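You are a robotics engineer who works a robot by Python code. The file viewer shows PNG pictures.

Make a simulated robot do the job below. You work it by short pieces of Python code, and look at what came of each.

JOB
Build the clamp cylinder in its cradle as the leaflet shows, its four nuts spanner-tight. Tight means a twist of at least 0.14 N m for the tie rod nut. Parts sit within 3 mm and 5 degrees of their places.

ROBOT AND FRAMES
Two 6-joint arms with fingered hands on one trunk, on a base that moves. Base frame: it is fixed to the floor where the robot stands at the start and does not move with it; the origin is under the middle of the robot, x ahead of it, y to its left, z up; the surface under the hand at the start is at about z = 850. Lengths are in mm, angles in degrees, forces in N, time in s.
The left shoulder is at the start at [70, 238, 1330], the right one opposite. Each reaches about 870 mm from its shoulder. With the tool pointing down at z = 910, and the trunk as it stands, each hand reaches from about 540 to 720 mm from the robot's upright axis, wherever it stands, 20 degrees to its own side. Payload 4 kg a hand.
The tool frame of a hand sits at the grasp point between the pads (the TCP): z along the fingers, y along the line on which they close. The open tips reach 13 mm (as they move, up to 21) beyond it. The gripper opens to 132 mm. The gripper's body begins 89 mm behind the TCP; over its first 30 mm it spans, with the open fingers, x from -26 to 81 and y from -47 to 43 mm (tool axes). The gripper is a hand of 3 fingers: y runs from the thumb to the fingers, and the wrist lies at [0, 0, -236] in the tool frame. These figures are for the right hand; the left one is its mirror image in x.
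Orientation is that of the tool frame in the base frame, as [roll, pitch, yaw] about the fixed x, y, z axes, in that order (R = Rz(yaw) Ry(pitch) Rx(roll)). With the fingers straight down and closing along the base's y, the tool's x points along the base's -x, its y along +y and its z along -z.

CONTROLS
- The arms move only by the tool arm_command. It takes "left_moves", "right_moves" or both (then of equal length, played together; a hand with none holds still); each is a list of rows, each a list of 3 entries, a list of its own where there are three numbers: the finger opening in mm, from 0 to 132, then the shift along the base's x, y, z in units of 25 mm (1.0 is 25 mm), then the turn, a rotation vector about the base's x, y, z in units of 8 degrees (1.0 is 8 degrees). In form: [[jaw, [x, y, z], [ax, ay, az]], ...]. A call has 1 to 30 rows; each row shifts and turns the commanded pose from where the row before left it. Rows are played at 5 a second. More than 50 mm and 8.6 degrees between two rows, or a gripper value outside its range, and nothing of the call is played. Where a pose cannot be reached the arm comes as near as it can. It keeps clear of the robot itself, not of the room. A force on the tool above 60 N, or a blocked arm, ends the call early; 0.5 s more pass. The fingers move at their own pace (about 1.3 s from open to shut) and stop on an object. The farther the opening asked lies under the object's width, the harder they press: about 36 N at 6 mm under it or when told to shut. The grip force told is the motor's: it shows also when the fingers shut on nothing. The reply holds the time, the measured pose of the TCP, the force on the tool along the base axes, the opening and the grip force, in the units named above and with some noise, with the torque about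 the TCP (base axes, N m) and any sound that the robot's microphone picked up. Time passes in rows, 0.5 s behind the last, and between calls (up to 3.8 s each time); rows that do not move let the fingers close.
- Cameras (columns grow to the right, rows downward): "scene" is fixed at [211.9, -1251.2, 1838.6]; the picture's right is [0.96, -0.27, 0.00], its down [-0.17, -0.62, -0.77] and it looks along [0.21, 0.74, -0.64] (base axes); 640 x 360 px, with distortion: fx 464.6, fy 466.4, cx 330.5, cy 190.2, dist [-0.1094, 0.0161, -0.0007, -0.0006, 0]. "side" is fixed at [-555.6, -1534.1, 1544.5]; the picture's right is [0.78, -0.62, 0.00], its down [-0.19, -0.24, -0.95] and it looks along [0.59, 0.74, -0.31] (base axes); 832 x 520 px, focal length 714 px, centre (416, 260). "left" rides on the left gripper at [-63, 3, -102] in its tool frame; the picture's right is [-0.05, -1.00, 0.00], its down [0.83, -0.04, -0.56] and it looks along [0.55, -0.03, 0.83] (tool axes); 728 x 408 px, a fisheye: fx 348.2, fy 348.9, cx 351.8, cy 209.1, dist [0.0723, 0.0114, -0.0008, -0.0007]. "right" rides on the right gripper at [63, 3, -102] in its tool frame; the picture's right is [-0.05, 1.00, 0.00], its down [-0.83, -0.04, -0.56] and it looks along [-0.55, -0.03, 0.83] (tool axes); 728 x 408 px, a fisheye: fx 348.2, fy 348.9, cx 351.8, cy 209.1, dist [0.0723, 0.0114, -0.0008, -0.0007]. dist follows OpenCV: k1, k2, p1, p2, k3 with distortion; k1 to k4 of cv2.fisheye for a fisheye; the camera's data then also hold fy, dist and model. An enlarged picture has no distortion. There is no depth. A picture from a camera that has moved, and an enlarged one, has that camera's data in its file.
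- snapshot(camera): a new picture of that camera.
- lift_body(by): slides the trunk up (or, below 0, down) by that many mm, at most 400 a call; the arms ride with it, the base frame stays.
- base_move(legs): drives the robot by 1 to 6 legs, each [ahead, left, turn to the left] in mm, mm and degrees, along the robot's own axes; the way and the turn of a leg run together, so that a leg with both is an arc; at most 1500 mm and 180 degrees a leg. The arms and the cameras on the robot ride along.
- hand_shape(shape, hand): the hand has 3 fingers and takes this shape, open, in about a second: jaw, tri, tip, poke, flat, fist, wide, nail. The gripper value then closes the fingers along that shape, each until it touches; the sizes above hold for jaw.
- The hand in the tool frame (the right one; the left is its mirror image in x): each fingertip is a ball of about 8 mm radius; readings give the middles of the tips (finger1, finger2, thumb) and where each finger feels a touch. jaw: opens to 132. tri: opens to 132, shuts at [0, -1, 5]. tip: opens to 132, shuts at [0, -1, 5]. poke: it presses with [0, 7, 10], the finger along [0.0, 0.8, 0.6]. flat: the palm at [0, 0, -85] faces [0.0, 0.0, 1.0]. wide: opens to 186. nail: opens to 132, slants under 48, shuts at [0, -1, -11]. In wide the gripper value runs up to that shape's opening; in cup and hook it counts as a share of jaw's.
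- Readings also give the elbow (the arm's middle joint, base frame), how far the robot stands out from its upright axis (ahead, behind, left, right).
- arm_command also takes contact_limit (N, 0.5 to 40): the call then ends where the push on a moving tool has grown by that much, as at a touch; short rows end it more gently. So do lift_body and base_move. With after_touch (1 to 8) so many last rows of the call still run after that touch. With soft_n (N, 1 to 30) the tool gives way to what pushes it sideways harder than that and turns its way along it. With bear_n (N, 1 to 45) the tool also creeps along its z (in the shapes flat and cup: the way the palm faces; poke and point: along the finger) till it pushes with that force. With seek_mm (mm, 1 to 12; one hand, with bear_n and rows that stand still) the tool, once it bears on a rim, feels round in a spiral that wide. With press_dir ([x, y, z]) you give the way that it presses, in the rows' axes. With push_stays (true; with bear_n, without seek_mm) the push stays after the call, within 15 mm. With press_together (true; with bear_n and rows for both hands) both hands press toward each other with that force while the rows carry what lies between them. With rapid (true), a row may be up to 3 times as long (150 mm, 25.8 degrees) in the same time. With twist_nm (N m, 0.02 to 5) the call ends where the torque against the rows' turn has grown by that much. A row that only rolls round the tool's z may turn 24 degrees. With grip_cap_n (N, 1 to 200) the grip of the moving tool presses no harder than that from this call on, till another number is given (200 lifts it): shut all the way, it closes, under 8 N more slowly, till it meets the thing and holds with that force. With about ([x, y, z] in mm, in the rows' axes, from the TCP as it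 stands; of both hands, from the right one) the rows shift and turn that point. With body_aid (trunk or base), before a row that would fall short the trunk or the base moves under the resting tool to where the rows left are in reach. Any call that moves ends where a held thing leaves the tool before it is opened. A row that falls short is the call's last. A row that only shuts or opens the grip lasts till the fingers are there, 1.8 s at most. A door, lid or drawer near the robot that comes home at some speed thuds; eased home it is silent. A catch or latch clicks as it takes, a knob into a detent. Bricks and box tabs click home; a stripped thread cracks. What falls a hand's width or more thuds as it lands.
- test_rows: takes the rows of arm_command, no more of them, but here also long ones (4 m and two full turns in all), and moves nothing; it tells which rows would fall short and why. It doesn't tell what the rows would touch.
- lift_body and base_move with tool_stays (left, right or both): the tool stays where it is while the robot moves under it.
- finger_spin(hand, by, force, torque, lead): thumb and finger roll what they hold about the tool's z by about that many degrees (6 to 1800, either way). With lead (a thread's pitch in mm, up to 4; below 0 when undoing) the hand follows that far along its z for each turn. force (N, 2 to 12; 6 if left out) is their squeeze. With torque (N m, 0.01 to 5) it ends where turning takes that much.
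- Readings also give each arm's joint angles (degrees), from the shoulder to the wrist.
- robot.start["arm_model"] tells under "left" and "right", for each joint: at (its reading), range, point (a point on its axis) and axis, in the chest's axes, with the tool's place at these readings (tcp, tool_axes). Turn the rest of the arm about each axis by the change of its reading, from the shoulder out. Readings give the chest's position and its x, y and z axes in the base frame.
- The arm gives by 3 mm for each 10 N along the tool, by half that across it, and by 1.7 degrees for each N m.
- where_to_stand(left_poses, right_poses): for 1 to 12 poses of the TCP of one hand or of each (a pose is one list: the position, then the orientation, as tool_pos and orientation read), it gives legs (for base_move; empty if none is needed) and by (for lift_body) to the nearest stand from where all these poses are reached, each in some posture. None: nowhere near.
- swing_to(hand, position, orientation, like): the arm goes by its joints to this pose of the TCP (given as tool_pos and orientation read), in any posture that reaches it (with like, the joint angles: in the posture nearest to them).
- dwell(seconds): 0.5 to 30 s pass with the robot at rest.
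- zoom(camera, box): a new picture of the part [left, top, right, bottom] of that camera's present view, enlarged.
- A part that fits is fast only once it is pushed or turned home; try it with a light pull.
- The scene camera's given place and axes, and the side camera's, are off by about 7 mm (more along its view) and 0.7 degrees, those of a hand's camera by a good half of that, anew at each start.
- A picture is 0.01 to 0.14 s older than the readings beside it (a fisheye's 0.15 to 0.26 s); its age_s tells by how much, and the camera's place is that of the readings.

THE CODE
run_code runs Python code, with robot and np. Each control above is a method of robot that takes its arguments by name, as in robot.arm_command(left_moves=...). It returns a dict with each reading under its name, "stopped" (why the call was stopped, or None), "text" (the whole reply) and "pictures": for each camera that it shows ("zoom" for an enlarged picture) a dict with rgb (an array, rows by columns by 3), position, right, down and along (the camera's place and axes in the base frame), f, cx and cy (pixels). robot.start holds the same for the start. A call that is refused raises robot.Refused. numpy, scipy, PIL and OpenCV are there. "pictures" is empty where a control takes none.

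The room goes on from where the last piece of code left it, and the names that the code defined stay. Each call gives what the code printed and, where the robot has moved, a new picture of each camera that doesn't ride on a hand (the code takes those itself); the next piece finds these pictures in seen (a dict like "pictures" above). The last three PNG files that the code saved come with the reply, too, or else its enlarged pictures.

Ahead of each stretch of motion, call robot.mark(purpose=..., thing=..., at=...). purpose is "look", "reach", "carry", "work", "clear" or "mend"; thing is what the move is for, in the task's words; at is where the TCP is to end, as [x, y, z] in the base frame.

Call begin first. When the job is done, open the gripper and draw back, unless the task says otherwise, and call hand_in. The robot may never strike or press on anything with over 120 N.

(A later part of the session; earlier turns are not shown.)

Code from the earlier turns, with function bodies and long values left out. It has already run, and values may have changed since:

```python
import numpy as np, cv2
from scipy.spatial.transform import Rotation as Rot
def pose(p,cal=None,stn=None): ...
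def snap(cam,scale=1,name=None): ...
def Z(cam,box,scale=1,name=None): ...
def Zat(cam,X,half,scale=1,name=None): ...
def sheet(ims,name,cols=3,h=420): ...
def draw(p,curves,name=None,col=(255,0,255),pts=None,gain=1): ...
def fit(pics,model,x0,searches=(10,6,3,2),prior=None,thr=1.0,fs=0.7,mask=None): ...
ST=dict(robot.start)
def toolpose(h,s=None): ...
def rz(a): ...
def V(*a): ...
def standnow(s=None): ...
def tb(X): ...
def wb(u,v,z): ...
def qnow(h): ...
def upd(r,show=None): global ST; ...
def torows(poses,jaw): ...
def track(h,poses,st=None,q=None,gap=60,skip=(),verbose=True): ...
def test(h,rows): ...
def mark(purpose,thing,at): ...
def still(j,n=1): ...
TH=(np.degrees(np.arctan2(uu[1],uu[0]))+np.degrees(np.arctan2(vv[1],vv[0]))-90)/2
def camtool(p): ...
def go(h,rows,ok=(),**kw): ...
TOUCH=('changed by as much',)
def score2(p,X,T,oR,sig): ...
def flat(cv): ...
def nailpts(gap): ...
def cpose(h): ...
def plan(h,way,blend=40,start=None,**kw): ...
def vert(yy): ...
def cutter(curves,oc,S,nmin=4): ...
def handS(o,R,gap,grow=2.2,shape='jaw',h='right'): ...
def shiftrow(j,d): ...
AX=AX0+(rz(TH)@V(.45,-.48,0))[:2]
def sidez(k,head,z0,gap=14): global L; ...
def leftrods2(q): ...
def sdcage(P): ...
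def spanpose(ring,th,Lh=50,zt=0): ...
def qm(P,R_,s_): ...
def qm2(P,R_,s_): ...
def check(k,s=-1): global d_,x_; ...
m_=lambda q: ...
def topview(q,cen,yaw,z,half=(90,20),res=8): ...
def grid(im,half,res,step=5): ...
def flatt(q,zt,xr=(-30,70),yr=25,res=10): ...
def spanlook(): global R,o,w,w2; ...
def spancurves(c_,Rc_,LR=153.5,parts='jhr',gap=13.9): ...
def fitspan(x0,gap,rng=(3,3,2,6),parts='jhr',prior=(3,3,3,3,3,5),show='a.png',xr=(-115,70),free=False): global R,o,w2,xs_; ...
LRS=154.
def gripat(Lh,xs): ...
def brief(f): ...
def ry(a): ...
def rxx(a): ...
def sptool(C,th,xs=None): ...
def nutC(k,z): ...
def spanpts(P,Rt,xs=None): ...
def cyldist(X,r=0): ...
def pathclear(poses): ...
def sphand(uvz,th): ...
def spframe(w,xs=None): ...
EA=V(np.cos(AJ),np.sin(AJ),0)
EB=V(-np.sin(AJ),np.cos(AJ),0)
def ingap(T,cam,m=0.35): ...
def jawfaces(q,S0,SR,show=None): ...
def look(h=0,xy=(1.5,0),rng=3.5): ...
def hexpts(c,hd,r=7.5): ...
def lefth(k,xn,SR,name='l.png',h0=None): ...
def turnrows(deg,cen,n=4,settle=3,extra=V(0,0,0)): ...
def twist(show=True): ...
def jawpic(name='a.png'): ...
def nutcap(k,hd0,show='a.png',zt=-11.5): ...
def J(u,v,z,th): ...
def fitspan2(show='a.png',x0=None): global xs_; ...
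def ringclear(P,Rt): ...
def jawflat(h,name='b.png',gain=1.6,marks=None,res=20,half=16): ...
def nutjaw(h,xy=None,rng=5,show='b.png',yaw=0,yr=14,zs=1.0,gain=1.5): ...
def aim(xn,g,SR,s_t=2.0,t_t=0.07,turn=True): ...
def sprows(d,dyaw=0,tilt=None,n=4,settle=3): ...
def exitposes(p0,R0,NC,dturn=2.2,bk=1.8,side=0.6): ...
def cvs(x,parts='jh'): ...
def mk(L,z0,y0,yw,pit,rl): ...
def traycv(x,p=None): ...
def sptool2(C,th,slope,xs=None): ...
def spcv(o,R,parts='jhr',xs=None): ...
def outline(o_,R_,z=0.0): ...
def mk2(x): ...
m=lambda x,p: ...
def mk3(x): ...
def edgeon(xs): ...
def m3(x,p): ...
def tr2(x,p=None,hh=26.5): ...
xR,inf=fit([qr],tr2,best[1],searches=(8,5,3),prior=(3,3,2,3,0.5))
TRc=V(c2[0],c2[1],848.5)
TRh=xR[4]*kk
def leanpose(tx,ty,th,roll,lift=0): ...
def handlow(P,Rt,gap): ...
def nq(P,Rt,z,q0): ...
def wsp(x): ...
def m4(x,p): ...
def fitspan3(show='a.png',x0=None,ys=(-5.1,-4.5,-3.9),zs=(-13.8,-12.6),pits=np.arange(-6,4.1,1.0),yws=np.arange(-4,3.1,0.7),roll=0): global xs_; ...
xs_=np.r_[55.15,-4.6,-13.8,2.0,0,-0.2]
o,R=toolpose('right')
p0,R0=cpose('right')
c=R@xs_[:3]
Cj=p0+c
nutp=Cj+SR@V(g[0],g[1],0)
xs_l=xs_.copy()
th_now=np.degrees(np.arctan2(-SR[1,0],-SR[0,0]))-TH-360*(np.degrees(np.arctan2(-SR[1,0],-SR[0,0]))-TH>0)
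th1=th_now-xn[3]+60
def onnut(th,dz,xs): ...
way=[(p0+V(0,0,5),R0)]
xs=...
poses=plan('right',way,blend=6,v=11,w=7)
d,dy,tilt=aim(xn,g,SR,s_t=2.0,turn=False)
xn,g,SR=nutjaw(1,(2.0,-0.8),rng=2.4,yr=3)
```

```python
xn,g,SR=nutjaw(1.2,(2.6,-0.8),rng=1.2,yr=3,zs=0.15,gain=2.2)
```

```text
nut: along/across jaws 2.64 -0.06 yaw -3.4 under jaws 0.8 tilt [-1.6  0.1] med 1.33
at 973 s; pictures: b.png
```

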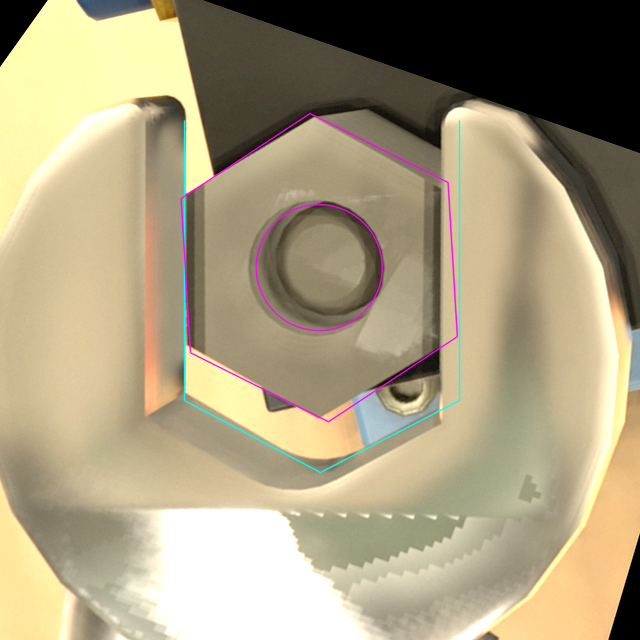

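```python
d=SR@(-0.45*EB+0.4*EA); d[2]=0
rows=[shiftrow(0,d*0.6),shiftrow(0,d*0.4+V(0,0,-0.5)),shiftrow(0,V(0,0,-1.1)),shiftrow(0,V(0,0,-0.9))]+still(0,2)
r=go('right',rows,ok=TOUCH)
fitspan3(None,pits=np.arange(4,12.1,1),yws=np.arange(-1.4,1.5,0.7),zs=(-15,-13.8)); xs_[3]=0
xn,g,SR=nutjaw(-1.5,(2.2,-0.6),rng=1.5,yr=2,zs=0.5,gain=2)
q=Zat('left',V(AX[0],AX[1],1035),40,name='l.png')
```

```text
t=974.3 right tb=[ -45.05  -71.74 1021.8 ] pos=[336.5, -241.9, 1021.8] ori=[179.9, 5.9, 72.8] F=[-0.8, 0.5, -0.4] T=[0.03, -0.01, 0.0] gap=4.1 grip=15.8 q=[  23.   -1.   82.    0. -111.  100.]
   stopped: None | left_mean force: [-0.22, 0.06, -0.13] | right_mean force: [0.25, -0.18, -0.48] | right_touch: [[7.5, 6.8, -20.0], [-8.9, 8.5, -10.8], [-1.6, -4.3, -12.5]] | right joints allow a turn about the tool's z of: [70.0, -270.0]
  spanner in tool [ 54.91  -2.33 -22.91  -1.72   5.71   1.7 ] med 0.84 handle middle at the pinch [  0.5  -1.1 -15. ]
  nut: along/across jaws 0.93 -1.38 yaw -2.1 under jaws 0.2 tilt [ 0.1 -0.1] med 0.51
at 974 s; pictures: scene, side, b.png, l.png
```

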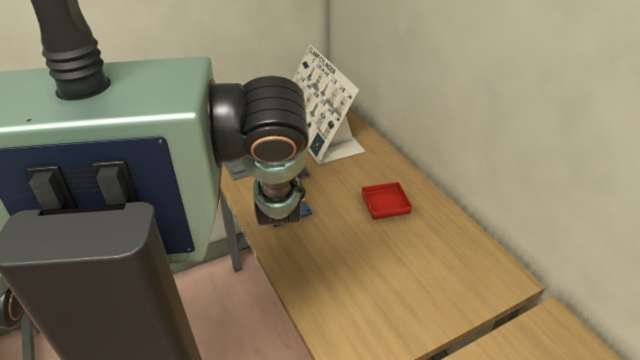

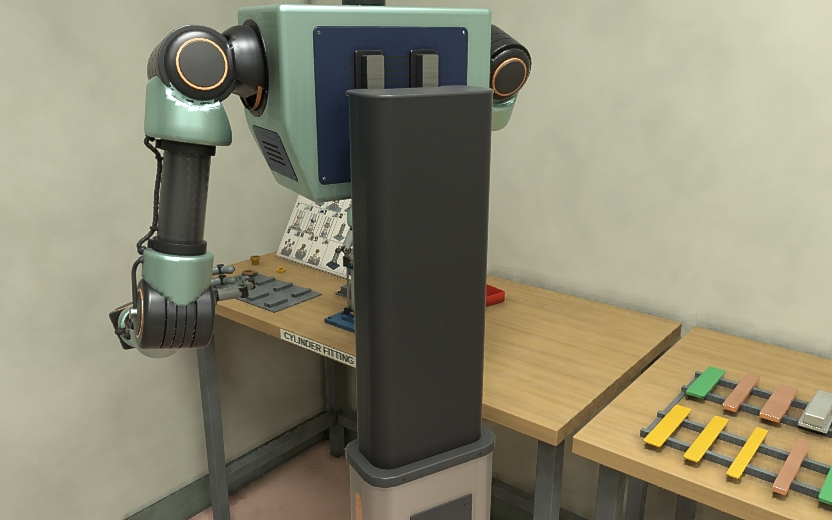

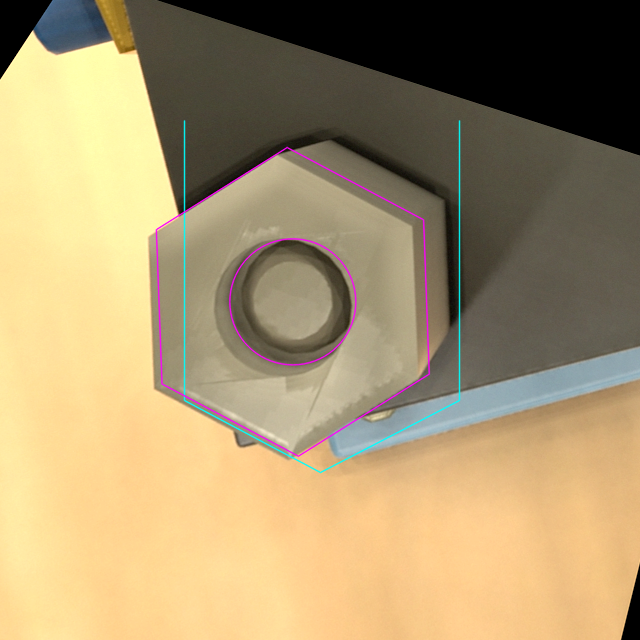

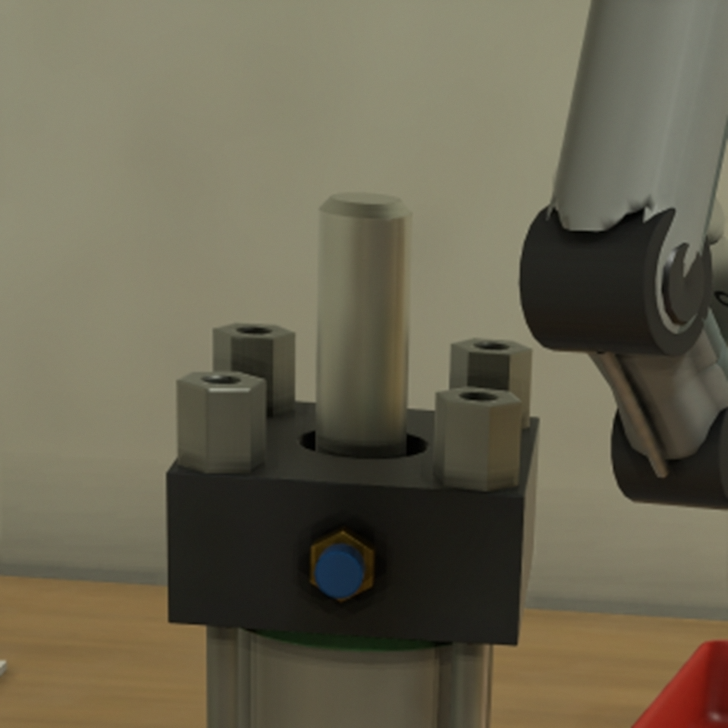

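```python
print(ST['right_fingertips'],ST['right_touch'])
w=snap('right',name='a.png'); o,R=camtool(w)
ql=Zat('left',o+R@V(-5,0,-20),100); qd=Zat('side',o,100); qs=Zat('scene',o,110)
sheet([ql['rgb'],qs['rgb']],'b.png',2,520)
```

```text
[[11.6, 2.8, -14.0], [-11.7, 13.1, -9.9], [-1.0, -10.3, -14.1]] [[7.5, 6.8, -20.0], [-8.9, 8.5, -10.8], [-1.6, -4.3, -12.5]]
at 974 s; pictures: a.png, b.png
```

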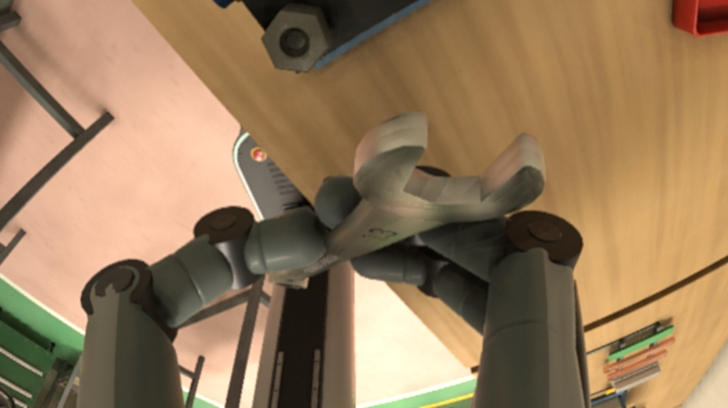

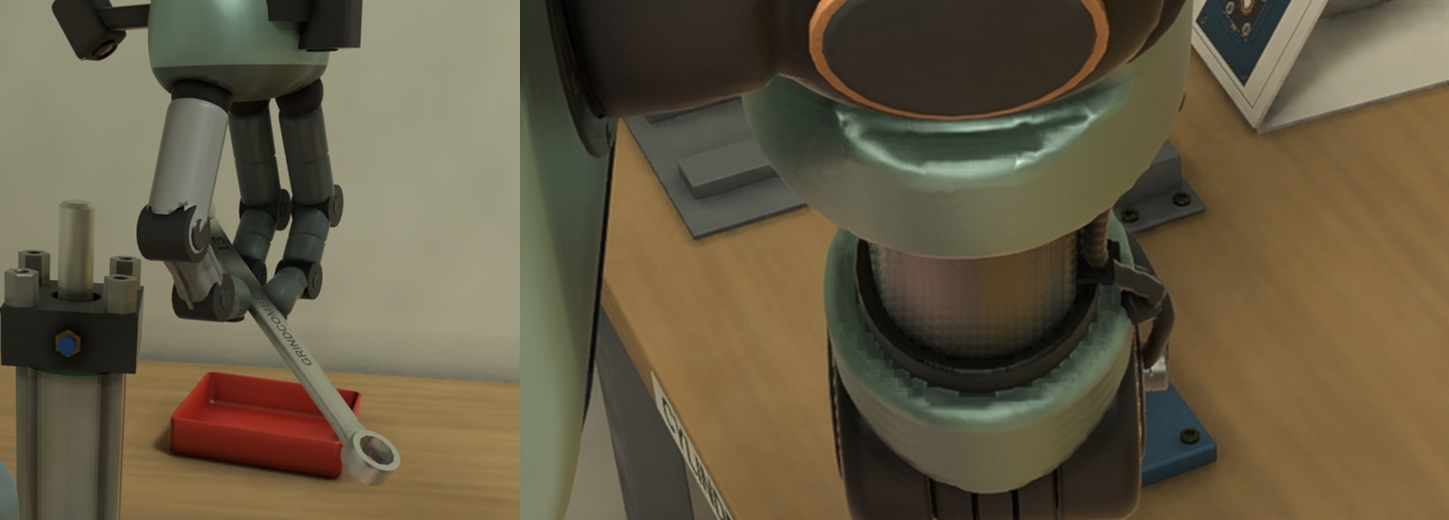

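```python
w=snap('right'); o,R=camtool(w)
qa=Zat('right',o+R@V(25,5,-40),38); ql=Zat('left',o+R@V(-35,0,20),85); qd=Zat('side',o+R@V(-40,0,20),80)
o,R=camtool(qa)
def mk(L,z0,y0,yw,pit,rl):
    Rs=Rot.from_euler('ZYX',[yw,pit,rl],degrees=True)
    return np.r_[V(0,y0,z0)+Rs.apply([L,-2.7,-2.5]),Rs.as_rotvec(degrees=True)]
S=nailpts(5); S=np.c_[o+S[:,:3]@R.T,S[:,3]+5]
x0=np.r_[56,-19,2,10,45,-10,0,0]
cutl=cutter(spcv(o,R,'hr',mk(*x0[:6])),pose(ql)[0],S)
def m5(x,p): return [c+x[6]*V(-0.2,0.98,0)+V(0,0,x[7]) for c in cutl(spcv(o,R,'hr',mk(*x[:6])))]
Ol=pose(ql); cand=[]
for pit in np.arange(36,58,1.5):
    for yw in np.arange(0,26,2.5):
        for L in (53,57,61):
          for dz in (-4,0,4):
            x=x0.copy(); x[0]=L; x[3]=yw; x[4]=pit; x[7]=dz; X,T=flat(m5(x,0)); cand.append((score2(ql,X,T,Ol,3),x))
cand.sort(key=lambda c:-c[0])
x,inf=fit([ql],m5,cand[0][1],searches=(8,5,3),prior=(2,2,2,6,4,10,2,2)); print(x.round(1),inf['med'])
xs_=mk(*x[:6])
sheet([draw(w,spcv(o,R)),draw(ql,m5(x,0))],'a.png',2,460)
print(np.round(handS(14,'jaw')[:,:],1)[np.abs(handS(14,'jaw')[:,0]-12)<0.1][:14])
print(np.round(handS(14,'jaw'),1)[(np.abs(handS(14,'jaw')[:,0])<0.1)&(handS(14,'jaw')[:,3]>5)][:14])
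```

```text
[ 54.8 -19.8   1.6  30.2  31.3   0.3  -0.3  -3.1] 0.6637986593698944
Traceback (most recent call last):
  File "code401", line 21, in <module>
    print(np.round(handS(14,'jaw')[:,:],1)[np.abs(handS(14,'jaw')[:,0]-12)<0.1][:14])
                   ~~~~~^^^^^^^^^^
TypeError: handS() missing 1 required positional argument: 'gap'
at 974 s; pictures: a.png
```

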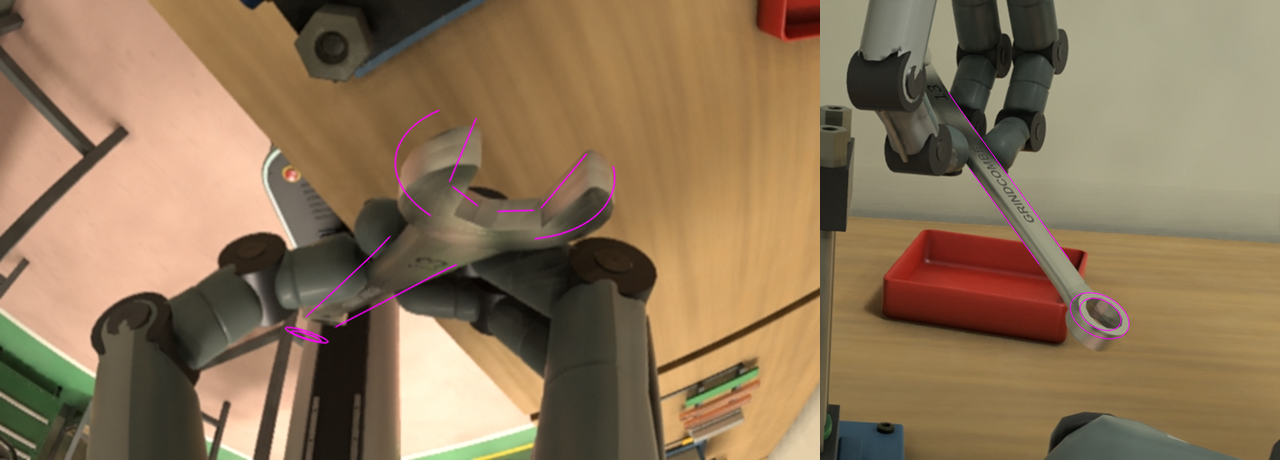

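```python
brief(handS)
qa=Z('right',[230,60,590,330])
def m6(x,p):
    if p is ql: return m5(x,p)
    xs=mk(*x[:6]); Rs=Rot.from_rotvec(xs[3:],degrees=True).as_matrix()
    cv=spancurves(o+R@xs[:3],R@Rs,LRS,parts='j')
    xh=np.linspace(-42,-18,14)
    return cv
best=(-1,None); OA=pose(qa)
for pit in np.arange(26,44,1.5):
    for yw in np.arange(20,38,1.5):
        for rl in np.arange(-30,11,5):
            for L in (53,55,57):
                y=x.copy(); y[0]=L; y[3:6]=yw,pit,rl; X,T=flat(m6(y,qa)); X2,T2=flat(m5(y,0)); sc=score2(qa,X,T,OA,5)+0.5*score2(ql,X2,T2,Ol,5)
                if sc>best[0]: best=(sc,y)
x2,inf=fit([qa,ql],m6,best[1],searches=(12,8,5,3),prior=(2,2,2,6,4,10,2,2)); print(best[1].round(1),x2.round(1),inf['med'])
sheet([draw(qa,spcv(o,R,xs=mk(*x2[:6]))),draw(ql,m5(x2,0))],'a.png',2,460)
```

```text
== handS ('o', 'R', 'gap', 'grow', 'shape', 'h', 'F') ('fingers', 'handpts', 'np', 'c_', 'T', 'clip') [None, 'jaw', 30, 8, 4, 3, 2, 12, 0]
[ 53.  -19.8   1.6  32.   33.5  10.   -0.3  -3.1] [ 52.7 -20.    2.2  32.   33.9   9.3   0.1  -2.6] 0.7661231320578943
at 974 s; pictures: a.png
```

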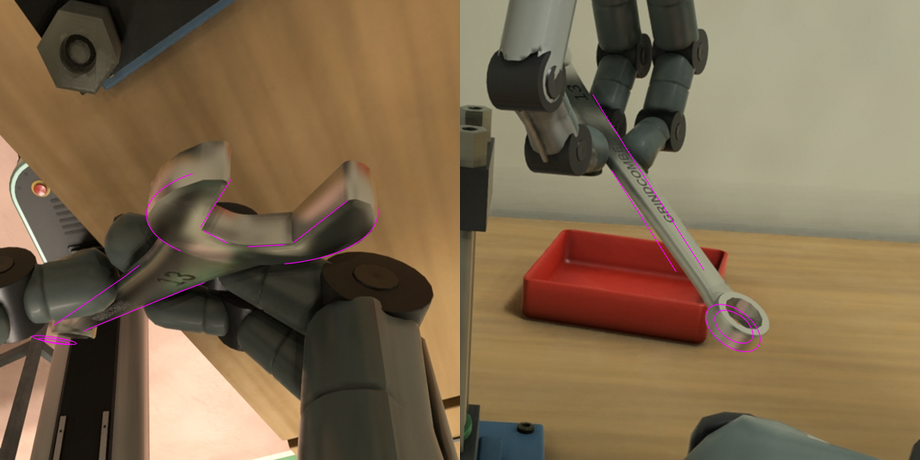

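```python
xs_=mk(53.5,-19.8,2,31.5,33,7)
Sj=handS(V(0,0,0),np.eye(3),14,grow=0,shape='jaw')
print(np.round(Sj[(np.abs(Sj[:,0]-12)<0.6)&(Sj[:,3]>5)],1)[:16].tolist())
print(np.round(Sj[(np.abs(Sj[:,0])<0.6)&(Sj[:,3]>5)&(Sj[:,1]<0)],1)[:16].tolist())
Rb=rz(TH+xR[2]); cT=wb(*TRc)
def restpose(tx,th,sback=12,lift=0):
    """spanner frame lying with the rim sback behind the jaws' centre at tray x=tx"""
    sk=np.radians(th-(xR[2]-90)); sl=np.degrees(np.arcsin((28.0-1.8)/(164.7-sback))); rl=-np.degrees(np.arctan(np.tan(np.radians(sl))*np.tan(sk)))
    Rw=vert(th+90)@ry(sl)@rxx(rl)
    P=cT+Rb@V(tx,-TRh+1.2,28.0+lift)
    return P-Rw@V(-sback,2,5),Rw,sl,rl
for th in (-119,-105,-90,-75,-60):
    C,Rw,sl,rl=restpose(-42,th)
    Rs=Rot.from_rotvec(xs_[3:],degrees=True).as_matrix(); Rt=Rw@Rs.T; P=C-Rt@xs_[:3]
    PG=C-Rw@V(55,-3.5,-6)
    print(th,round(sl,1),round(rl,1),'rim tilt check',round((Rw.T@(Rb@V(1,0,0)))[2],3),'low',round(handlow(P,Rt,5),1))
    for z in (1350,1300,1250): print('    ',z,nq(P,Rt,z,qnow('right')),nq(PG,Rw,z,qnow('right')))
```

```text
[[12.0, 27.5, -90.0, 13.0], [12.0, 30.2, -85.7, 13.0], [12.0, 33.0, -81.3, 13.0], [12.0, 35.7, -77.0, 13.0], [12.0, 38.4, -72.6, 13.0], [12.0, 41.2, -68.3, 13.0], [12.0, 43.9, -63.9, 13.0], [12.0, 46.6, -59.6, 13.0], [12.0, 49.4, -55.2, 13.0], [12.0, 52.1, -50.9, 13.0], [12.0, 53.1, -47.0, 13.0], [12.0, 50.8, -44.0, 12.9], [12.0, 48.5, -41.0, 12.8], [12.0, 46.2, -38.0, 12.7], [12.0, 43.8, -35.0, 12.6], [12.0, 41.5, -32.0, 12.4]]
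[[0.0, -28.5, -90.0, 13.0], [0.0, -31.2, -85.7, 13.0], [0.0, -34.0, -81.3, 13.0], [0.0, -36.7, -77.0, 13.0], [0.0, -39.4, -72.6, 13.0], [0.0, -42.2, -68.3, 13.0], [0.0, -44.9, -63.9, 13.0], [0.0, -47.6, -59.6, 13.0], [0.0, -50.4, -55.2, 13.0], [0.0, -53.1, -50.9, 13.0], [0.0, -54.1, -47.0, 13.0], [0.0, -51.8, -44.0, 12.9], [0.0, -49.5, -41.0, 12.8], [0.0, -47.2, -38.0, 12.7], [0.0, -44.8, -35.0, 12.6], [0.0, -42.5, -32.0, 12.4]]
-119 9.9 2.5 rim tilt check -0.001 low -0.4
     1350 [51, 27, 16, 6, -93, 42] [8, 45, 77, 47, -79, 89]
     1300 [42, 30, 40, 12, -108, 45] [7, 51, 84, 52, -83, 93]
     1250 [41, 32, 50, 14, -117, 46] [7, 57, 89, 58, -87, 97]
-105 9.9 0.0 rim tilt check -0.0 low -0.2
     1350 [42, 27, 33, 4, -97, 33] [9, 45, 75, 48, -78, 73]
     1300 [38, 29, 47, 7, -108, 34] [8, 51, 82, 53, -83, 78]
     1250 [38, 31, 56, 8, -116, 34] [8, 57, 87, 58, -87, 82]
-90 9.9 -2.6 rim tilt check 0.001 low 0.1
     1350 [35, 26, 44, 0, -96, 23] [10, 46, 72, 48, -78, 57]
     1300 [33, 29, 56, 3, -106, 22] [9, 51, 79, 53, -82, 61]
     1250 [33, 31, 64, 4, -114, 21] [9, 57, 85, 58, -86, 65]
-75 9.9 -5.7 rim tilt check 0.001 low 0.5
     1350 [28, 27, 55, -2, -93, 12] [11, 46, 70, 49, -76, 40]
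     1300 [27, 30, 64, 1, -102, 11] [10, 51, 77, 54, -81, 44]
     1250 [28, 32, 71, 3, -109, 10] [10, 57, 82, 58, -85, 48]
-60 9.9 -9.8 rim tilt check 0.002 low 0.7
     1350 [21, 28, 64, -2, -87, 3] [11, 46, 68, 51, -73, 24]
     1300 [21, 31, 73, 1, -95, 2] [10, 52, 76, 55, -78, 28]
     1250 [22, 34, 79, 4, -102, 1] [10, 58, 81, 60, -81, 32]
at 974 s; pictures: none, as the robot has not moved
```

```python
print(np.round(Sj[(np.abs(Sj[:,0]-12)<0.6)&(Sj[:,3]>5)],1)[16:].tolist())
Rs=Rot.from_rotvec(xs_[3:],degrees=True).as_matrix()
thT=-100
C,Rw,sl,rl=restpose(-42,thT); RtF=Rw@Rs.T; PF=C-RtF@xs_[:3]; print(tb(PF))
PM=wb(128,-272,PF[2]+16)
p0,R0=cpose('right')
def slerp(A,B,f): return A@Rot.from_rotvec(Rot.from_matrix(A.T@B).as_rotvec()*f).as_matrix()
way=[(wb(15,-190,1000),slerp(R0,RtF,0.35)),(PM+V(-8,2,35),slerp(R0,RtF,0.95)),(PM,RtF)]
poses=plan('right',way,blend=45,v=32,w=7.5); print(len(poses)); pathclear(poses)
qa=track('right',poses,skip=('table',)); 
print([int(spanpts(*p)[:,2].min()-848.5) for p in poses],[int(handlow(*p,5)) for p in poses[-4:]])
print([nq(PM,RtF,z,qa[-1]) for z in (1492,1410,1330)])
test('right',torows(poses,0))
```

```text
[[12.0, 39.2, -29.0, 12.3], [12.0, 36.8, -26.0, 12.2], [12.0, 34.5, -23.0, 12.1], [12.0, 32.2, -20.0, 11.7], [12.0, 30.2, -17.3, 11.3], [12.0, 28.5, -14.9, 10.9], [12.0, 26.7, -12.4, 10.5], [12.0, 25.0, -9.9, 10.1], [12.0, 23.2, -7.4, 9.7], [12.0, 21.5, -4.9, 9.2], [12.0, 19.7, -2.4, 8.8], [12.0, 18.0, 0.0, 8.4], [12.0, 16.2, 2.5, 8.2], [12.0, 14.5, 5.0, 8.0]]
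[ 237.93 -226.26  853.97]
14
  spanner [ 23  28  38  50  70  89 106 122 138 152 153 154 151 150] 
  fingers [ 27  35  47  65  89 111 133 152 167 172 181 187 187 186]
  13 rows; q min [  12.   -1.   50.   -0. -114.   40.] max [ 24.  20.  89.  12. -90.  99.] end [ 19.  19.  50.   4. -90.  40.] margin 0.9 max step 7.2 clear (34, 'prod/cam')
[137, 136, 134, 132, 129, 124, 114, 102, 87, 73, 59, 41, 24, 15] [65, 43, 25, 15]
[[19, 19, 50, 4, -90, 40], [13, 23, 72, 9, -107, 42], [13, 28, 86, 15, -120, 44]]
  test: every row is in reach
right fingertips at the last pose, as now bent (base frame): [[544.0, -384.0, 878.0], [565.0, -399.0, 883.0], [539.0, -400.0, 884.0]]
at 974 s; pictures: scene, side
```

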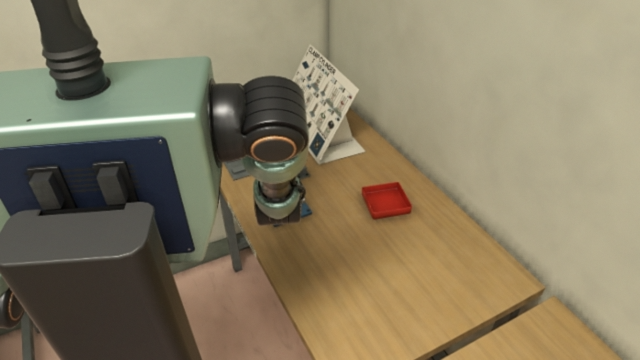

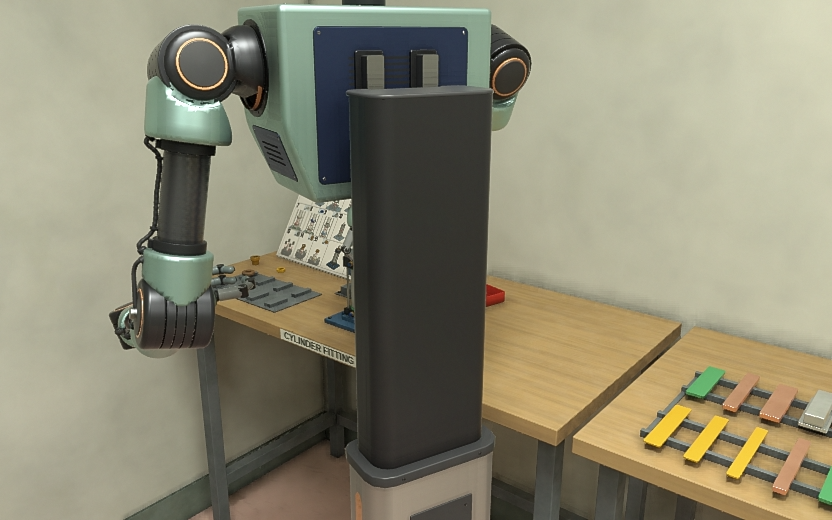

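```python
thT=-92
C,Rw,sl,rl=restpose(-42,thT); RtF=Rw@Rs.T; PF=C-RtF@xs_[:3]; print(tb(PF),[nq(PF,RtF,z,qnow('right')) for z in (1380,1360,1340)])
for u,v in ((150,-262),(165,-262),(180,-262),(190,-275),(175,-290)):
    PM=wb(u,v,PF[2]+16); print(u,v,[nq(PM,RtF,z,qnow('right')) for z in (1492,1355)])
```

```text
[ 245.22 -226.84  854.  ] [[40, 25, 32, -1, -88, 24], [37, 26, 40, 0, -94, 24], [35, 27, 46, 1, -98, 24]]
150 -262 [[21, 19, 46, -1, -86, 34], [14, 26, 80, 8, -113, 34]]
165 -262 [[24, 19, 41, -1, -83, 32], [16, 27, 77, 8, -111, 33]]
180 -262 [[28, 20, 35, -1, -81, 31], [17, 28, 74, 8, -110, 32]]
190 -275 [[27, 22, 36, 1, -80, 30], [16, 30, 74, 11, -109, 32]]
175 -290 [[19, 22, 47, 3, -84, 32], [11, 32, 80, 13, -111, 34]]
at 974 s; pictures: none, as the robot has not moved
```

```python
PM=wb(178,-275,PF[2]+18)
way=[(wb(50,-190,995),slerp(R0,RtF,0.3)),(PM+V(-12,2,35),slerp(R0,RtF,0.93)),(PM,RtF)]
poses=plan('right',way,blend=45,v=34,w=7.5); print(len(poses)); pathclear(poses)
qa=track('right',poses,skip=('table',)); 
print([int(spanpts(*p)[:,2].min()-848.5) for p in poses])
mark('mend','spanner',PF)
r=go('right',torows(poses,0)+still(0,1),grip_cap_n=10)
print(ST['right_fingertips'])
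w=snap('right'); o,R=camtool(w)
ql=Zat('left',o+R@V(-15,-5,0),100); qd=Zat('side',o+R@V(-15,-5,0),90)
sheet([draw(w,spcv(o,R)),draw(ql,spcv(o,R))],'a.png',2,460)
```

```text
14
  spanner [ 23  28  35  47  67  90 112 132 150 163 168 174 173 173] 
  fingers [ 27  34  42  59  82 106 129 150 170 182 196 208 210 210]
  13 rows; q min [  14.   -1.   42.   -0. -112.   31.] max [ 24.  23.  86.  13. -84.  99.] end [ 23.  21.  42.   1. -84.  31.] margin 3.0 max step 8.9 clear (19, 'tray/finger')
[137, 136, 133, 129, 125, 120, 112, 100, 87, 74, 61, 44, 26, 17]
t=977.4 right tb=[ 179.1  -274.79  872.  ] pos=[599.3, -391.6, 872.0] ori=[-175.2, 23.9, 129.6] F=[0.4, -0.8, -0.7] T=[0.03, 0.02, 0.01] gap=2.6 grip=10.0 q=[ 22.  22.  44.   3. -85.  31.]
   stopped: None | right_touch: [[7.1, 0.5, -18.7], [-8.5, 6.8, -9.9], [-2.9, -5.3, -11.7]] | right joints allow a turn about the tool's z of: [140.0, -200.0]
[[11.6, 2.8, -14.0], [-11.3, 11.2, -10.6], [-0.6, -10.7, -12.6]]
at 977 s; pictures: scene, side, a.png
```

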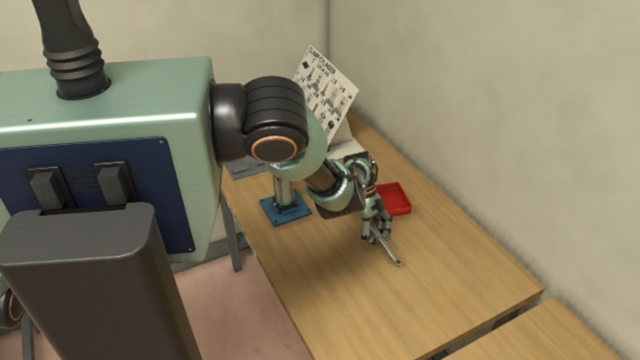

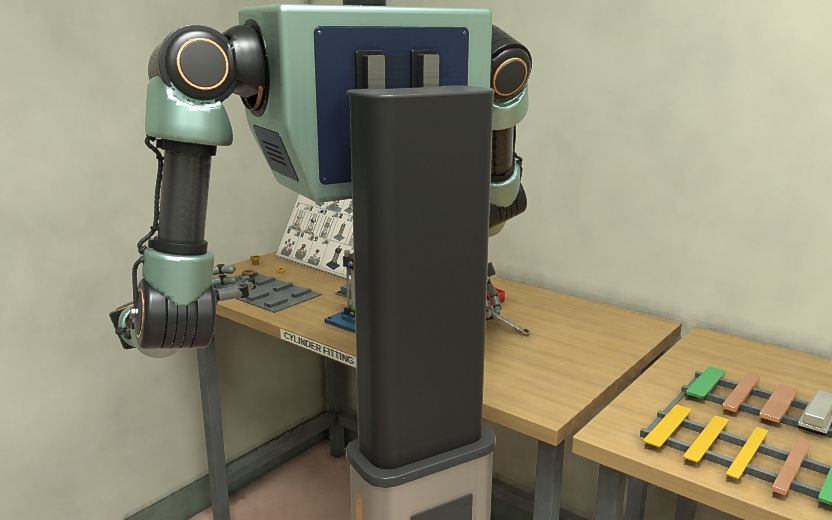

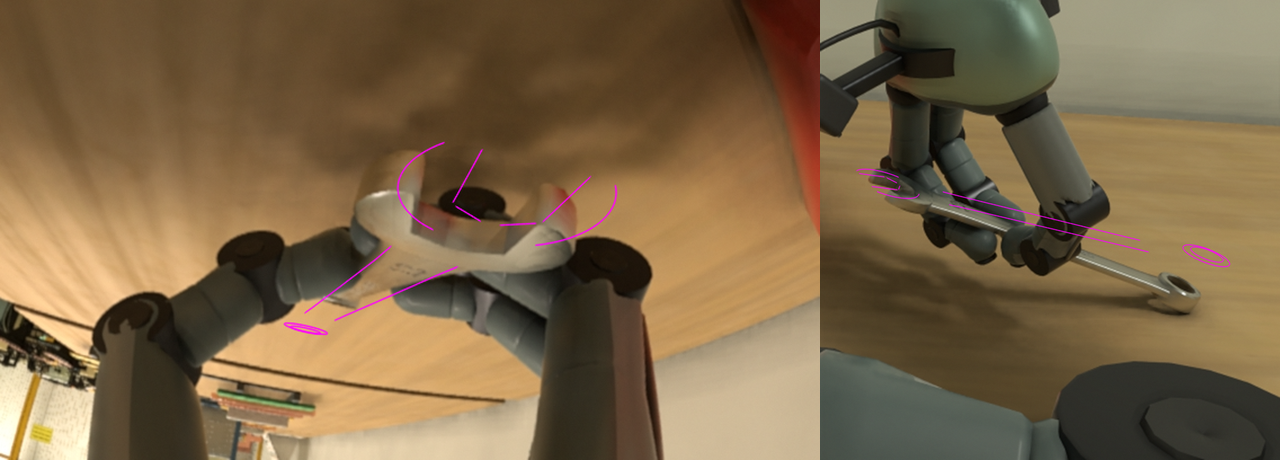

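```python
upd(robot.lift_body(by=-137,tool_stays='both')); st=standnow(); print(st,ST['right_fingertips'],ST['right_touch'],tb(toolpose('right')[0]))
w=snap('right'); o,R=camtool(w)
qa=Z('right',[230,60,590,330]); ql=Zat('left',o+R@V(-25,-5,5),95); qd=Zat('side',o+R@V(-50,-15,20),60); qs=Zat('scene',o+R@V(-40,-10,20),75)
o,R=camtool(qa)
S=nailpts(3); S=np.c_[o+S[:,:3]@R.T,S[:,3]+5]
x0=np.r_[54,-18,0,22,38,0,0,0,0,0,0,0]
sheet([draw(q_,spcv(o,R,xs=mk(*x0[:6]))) for q_ in (qa,ql,qd,qs)],'a.png',2,440)
```

```text
stopped: None | right_touch: [[7.2, 1.9, -18.7], [-8.5, 6.9, -10.3], [-3.3, -6.1, -11.6]]
(38.8, -717.6, 81.7, 1354.0) [[11.6, 2.8, -14.0], [-12.2, 11.3, -11.5], [0.1, -12.0, -11.1]] [[7.2, 1.9, -18.7], [-8.5, 6.9, -10.3], [-3.3, -6.1, -11.6]] [ 179.02 -275.18  872.5 ]
at 980 s; pictures: scene, side, a.png
```

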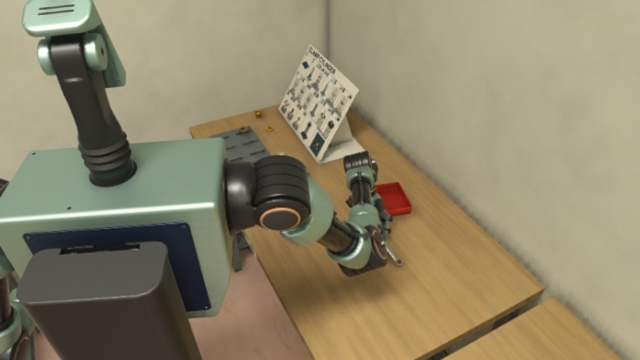

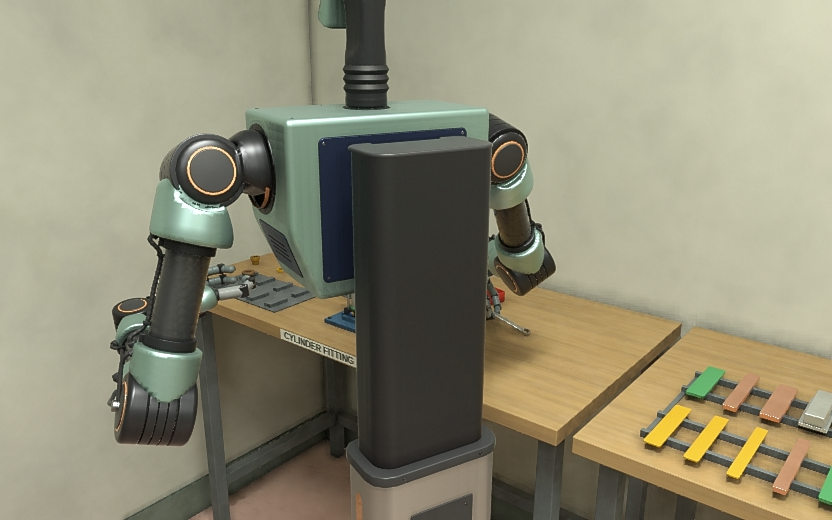

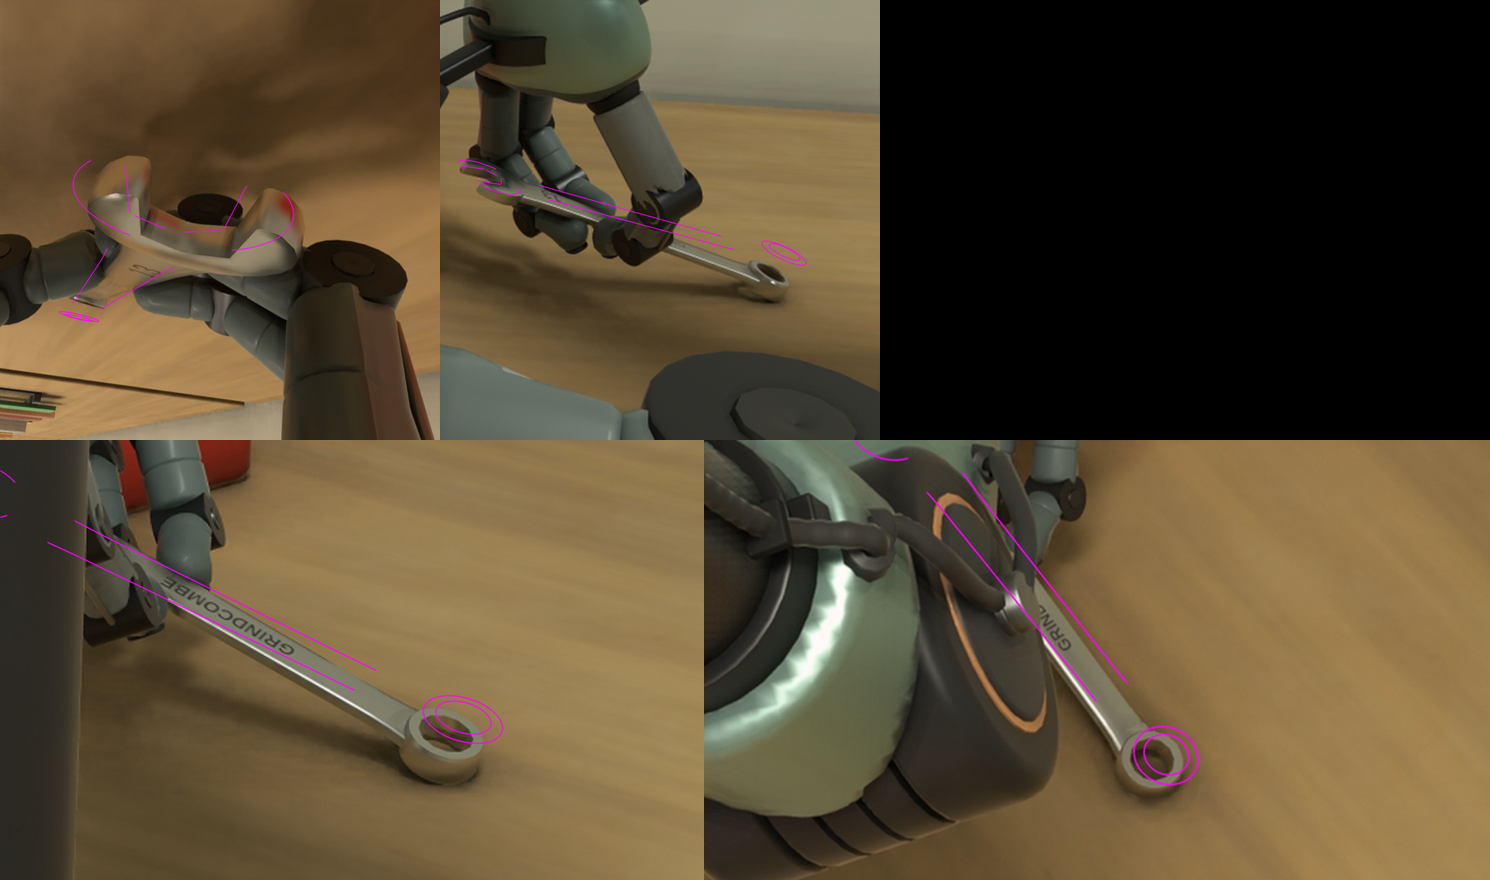

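```python
def shf(p,a,b):
    c=pose(p)[0]; v=o-c; e=np.cross(v,V(0,0,1)); e/=np.linalg.norm(e); u=np.cross(e,v); u/=np.linalg.norm(u); return a*e+b*u
def m7(x,p):
    xs=mk(*x[:6])
    if p is qa: return spcv(o,R,'j',xs)
    i=6 if p is ql else 8 if p is qd else 10
    cv=spcv(o,R,'hr',xs); out=[]
    for c in cv:
        if len(c)==60:
            T=((c-o)@R-xs[:3])@Rot.from_rotvec(xs[3:],degrees=True).as_matrix(); c=c[:20] if T[0,0]<T[-1,0] else c[-20:]
        elif len(c)!=40: continue
        out.append(c+shf(p,x[i],x[i+1]))
    return out
PS=(qa,ql,qd,qs); OS=[pose(p) for p in PS]
def tot(x,sig=(6,3,4,4)): return sum(score2(p,*flat(m7(x,p)),O_,s) for p,O_,s in zip(PS,OS,sig))
best=(-1,None)
for pit in np.arange(36,47,2.):
    for yw in np.arange(18,31,3.):
        for rl in (5,15,25):
            for L in (54,57,60):
                for z0 in (-18,-15):
                    x=np.r_[L,z0,0,yw,pit,rl,np.zeros(6)]; sc=tot(x)
                    if sc>best[0]: best=(sc,x)
x=best[1]; print(x[:6])
for p,O_,i in zip(PS[1:],OS[1:],(6,8,10)):
    x=max((np.r_[x[:i],a,b,x[i+2:]] for a in np.arange(-7,7.1,1) for b in np.arange(-7,7.1,1)),key=lambda y:score2(p,*flat(m7(y,p)),O_,2))
x,inf=fit(list(PS),m7,x,searches=(12,8,5,3),prior=(2,2,2,5,4,10,2,2,2,2,2,2)); print(x.round(1),inf['med'])
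xs_=mk(*x[:6]); Rs=Rot.from_rotvec(xs_[3:],degrees=True).as_matrix()
sheet([draw(q_,m7(x,q_)) for q_ in PS],'a.png',4,380)
print('lowest',spanpts(o,R)[:,2].min(),'normal',(R@Rs)[:,2],'axis',(R@Rs)[:,0])
```

```text
[ 57. -18.   0.  24.  46.  25.]
[ 57.  -19.4   1.8  23.1  45.5  24.   -0.6  -4.3  -0.   -1.1   1.6  -2.6] 0.895213498214245
lowest 846.4849666889071 normal [-0.41  0.23 -0.88] axis [-0.3   0.88  0.37]
at 980 s; pictures: none, as the robot has not moved
```

View /tmp/a.png

```text
The path /tmp/a.png does not exist. Please provide a valid path.
```

```python
sheet([draw(q_,m7(x,q_)) for q_ in PS],'b.png',2,400)
```

```text
at 980 s; pictures: b.png
```

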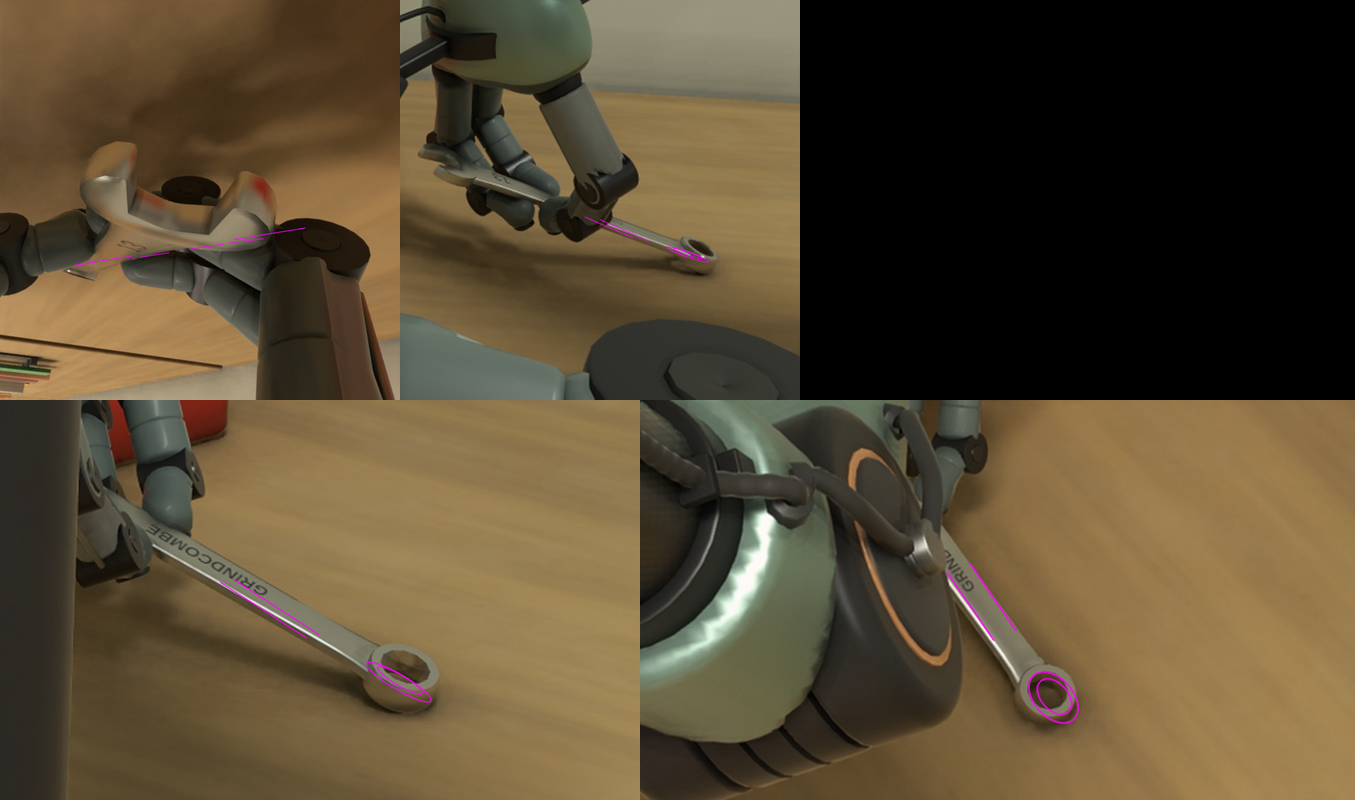

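```python
best=(-1,None)
for pit in np.arange(37,47,1.5):
    for yw in np.arange(12,29,2.5):
        for rl in (-22,-15,-8):
            for L in (53,56):
                for z0 in (-19,-16):
                    x=np.r_[L,z0,1,yw,pit,rl,np.zeros(6)]; sc=tot(x)
                    if sc>best[0]: best=(sc,x)
x=best[1]; print(x[:6])
for p,O_,i in zip(PS[1:],OS[1:],(6,8,10)):
    x=max((np.r_[x[:i],a,b,x[i+2:]] for a in np.arange(-7,7.1,1) for b in np.arange(-7,7.1,1)),key=lambda y:score2(p,*flat(m7(y,p)),O_,2))
x,inf=fit(list(PS),m7,x,searches=(12,8,5,3),prior=(2,2,2,5,4,6,2,2,2,2,2,2)); print(x.round(1),inf['med'])
xs_=mk(*x[:6]); Rs=Rot.from_rotvec(xs_[3:],degrees=True).as_matrix()
sheet([draw(q_,m7(x,q_)) for q_ in PS],'b.png',2,400)
print('lowest',spanpts(o,R)[:,2].min(),'normal',(R@Rs)[:,2],'axis',(R@Rs)[:,0])
```

```text
[ 56.  -16.    1.   24.5  43.   -8. ]
[ 52.9 -16.4   2.5  23.3  42.4  -2.7  -2.   -1.7  -4.    3.9  -3.2   0.4] 0.7261054128102244
lowest 848.2386644122216 normal [ 0.04  0.34 -0.94] axis [-0.29  0.9   0.32]
at 980 s; pictures: b.png
```

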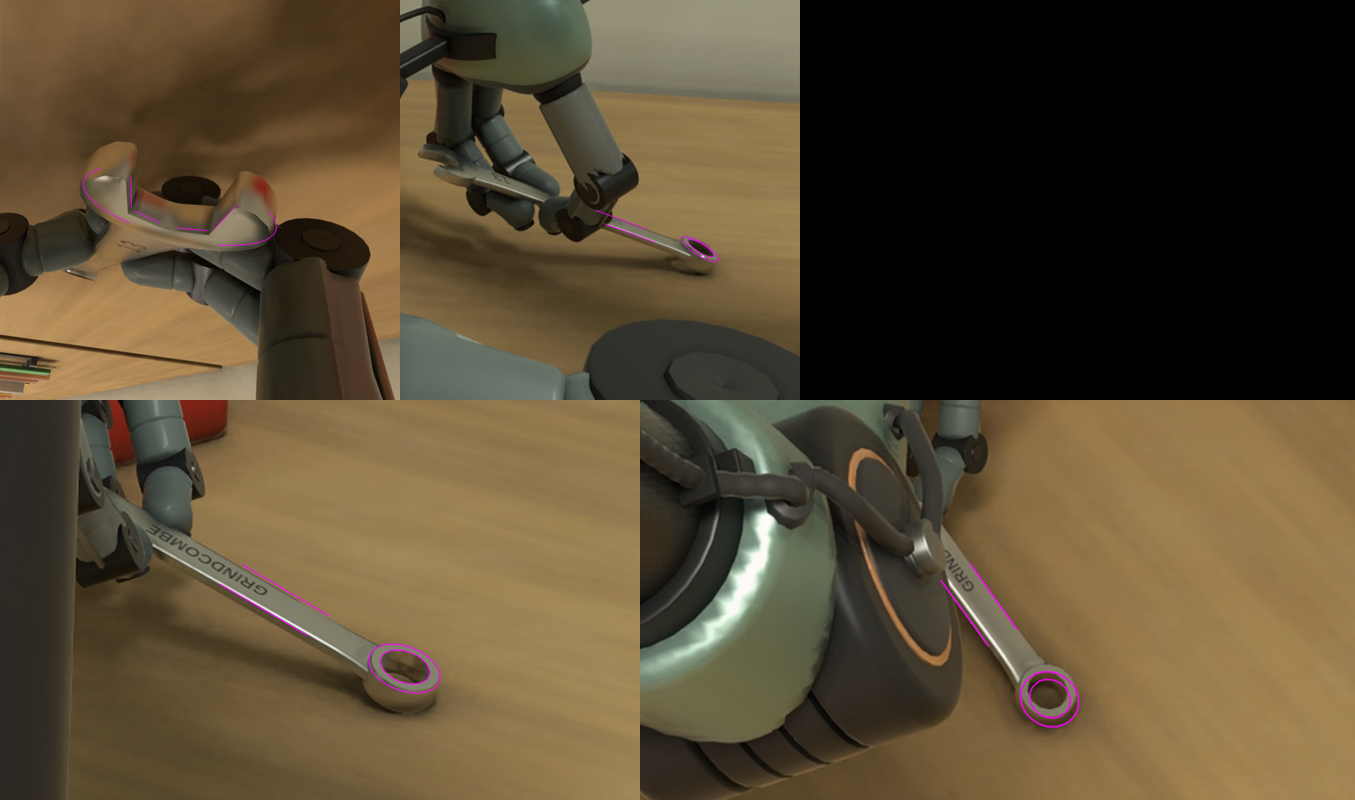

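```python
def traydist(X,r):
    T=(X-cT)@Rb
    def box(c,h): return np.linalg.norm(np.maximum(np.abs(T-c)-h,0),axis=1)
    d=np.minimum(box(V(0,-TRh+1.2,14),V(TRh,1.3,14)),box(V(-TRh+1.2,0,14),V(1.3,TRh,14)))
    return (d-r).min()
CAMS=np.array([[63,3,-102,17],[50,3,-115,12],[0,0,-105,30],[0,20,-105,28],[0,-20,-105,28]],float)
def relpose(tx,th,slope,sback=12):
    C,Rw,sl,rl=restpose(tx,th,sback)
    ringp=C+Rw@V(-164.7,2.7,6.8)
    Rw2=vert(th+90)@ry(slope)@rxx(rl); C2=ringp-Rw2@V(-164.7,2.7,6.8)
    C2[:2]=C[:2]
    Rt=Rw2@Rs.T; return C2-Rt@xs_[:3],Rt,C2[2]-C[2]
for th in (-100,-88,-75):
  for slope in (10,13,16):
    P,Rt,dh=relpose(-42,th,slope)
    out=[]
    for gp in (3,20,36):
        S=nailpts(gp); out.append((round(traydist(P+S[:,:3]@Rt.T,S[:,3]),1),round(handlow(P,Rt,gp),1)))
    print(th,slope,'head over rest %.0f'%dh,out,'cam',round(traydist(P+CAMS[:,:3]@Rt.T,CAMS[:,3])),nq(P,Rt,st[3],qnow('right')))
```

```text
-100 10 head over rest 0 [(np.float64(-8.6), np.float64(1.4)), (np.float64(-9.2), np.float64(-0.7)), (np.float64(-9.0), np.float64(-2.6))] cam 21 None
-100 13 head over rest 9 [(np.float64(-3.6), np.float64(7.6)), (np.float64(-6.6), np.float64(5.7)), (np.float64(-8.4), np.float64(3.9))] cam 31 None
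-100 16 head over rest 17 [(np.float64(1.3), np.float64(13.8)), (np.float64(-2.0), np.float64(12.0)), (np.float64(-4.6), np.float64(10.4))] cam 42 None
-88 10 head over rest 0 [(np.float64(-9.0), np.float64(1.5)), (np.float64(-8.8), np.float64(-0.3)), (np.float64(-8.7), np.float64(-1.9))] cam 22 None
-88 13 head over rest 9 [(np.float64(-6.5), np.float64(7.7)), (np.float64(-8.8), np.float64(6.1)), (np.float64(-8.7), np.float64(4.6))] cam 32 None
-88 16 head over rest 17 [(np.float64(-1.7), np.float64(13.9)), (np.float64(-5.8), np.float64(12.5)), (np.float64(-8.5), np.float64(11.1))] cam 42 [48, 26, 24, -2, -94, 21]
-75 10 head over rest 0 [(np.float64(-7.7), np.float64(1.7)), (np.float64(-8.5), np.float64(0.3)), (np.float64(-8.4), np.float64(-1.0))] cam 26 [48, 23, 21, -13, -89, 15]
-75 13 head over rest 9 [(np.float64(-8.4), np.float64(7.9)), (np.float64(-8.5), np.float64(6.7)), (np.float64(-8.4), np.float64(5.5))] cam 35 [42, 25, 33, -7, -93, 13]
-75 16 head over rest 17 [(np.float64(-4.4), np.float64(14.1)), (np.float64(-8.5), np.float64(13.0)), (np.float64(-8.4), np.float64(12.0))] cam 44 [39, 26, 40, -3, -96, 13]
at 980 s; pictures: none, as the robot has not moved
```

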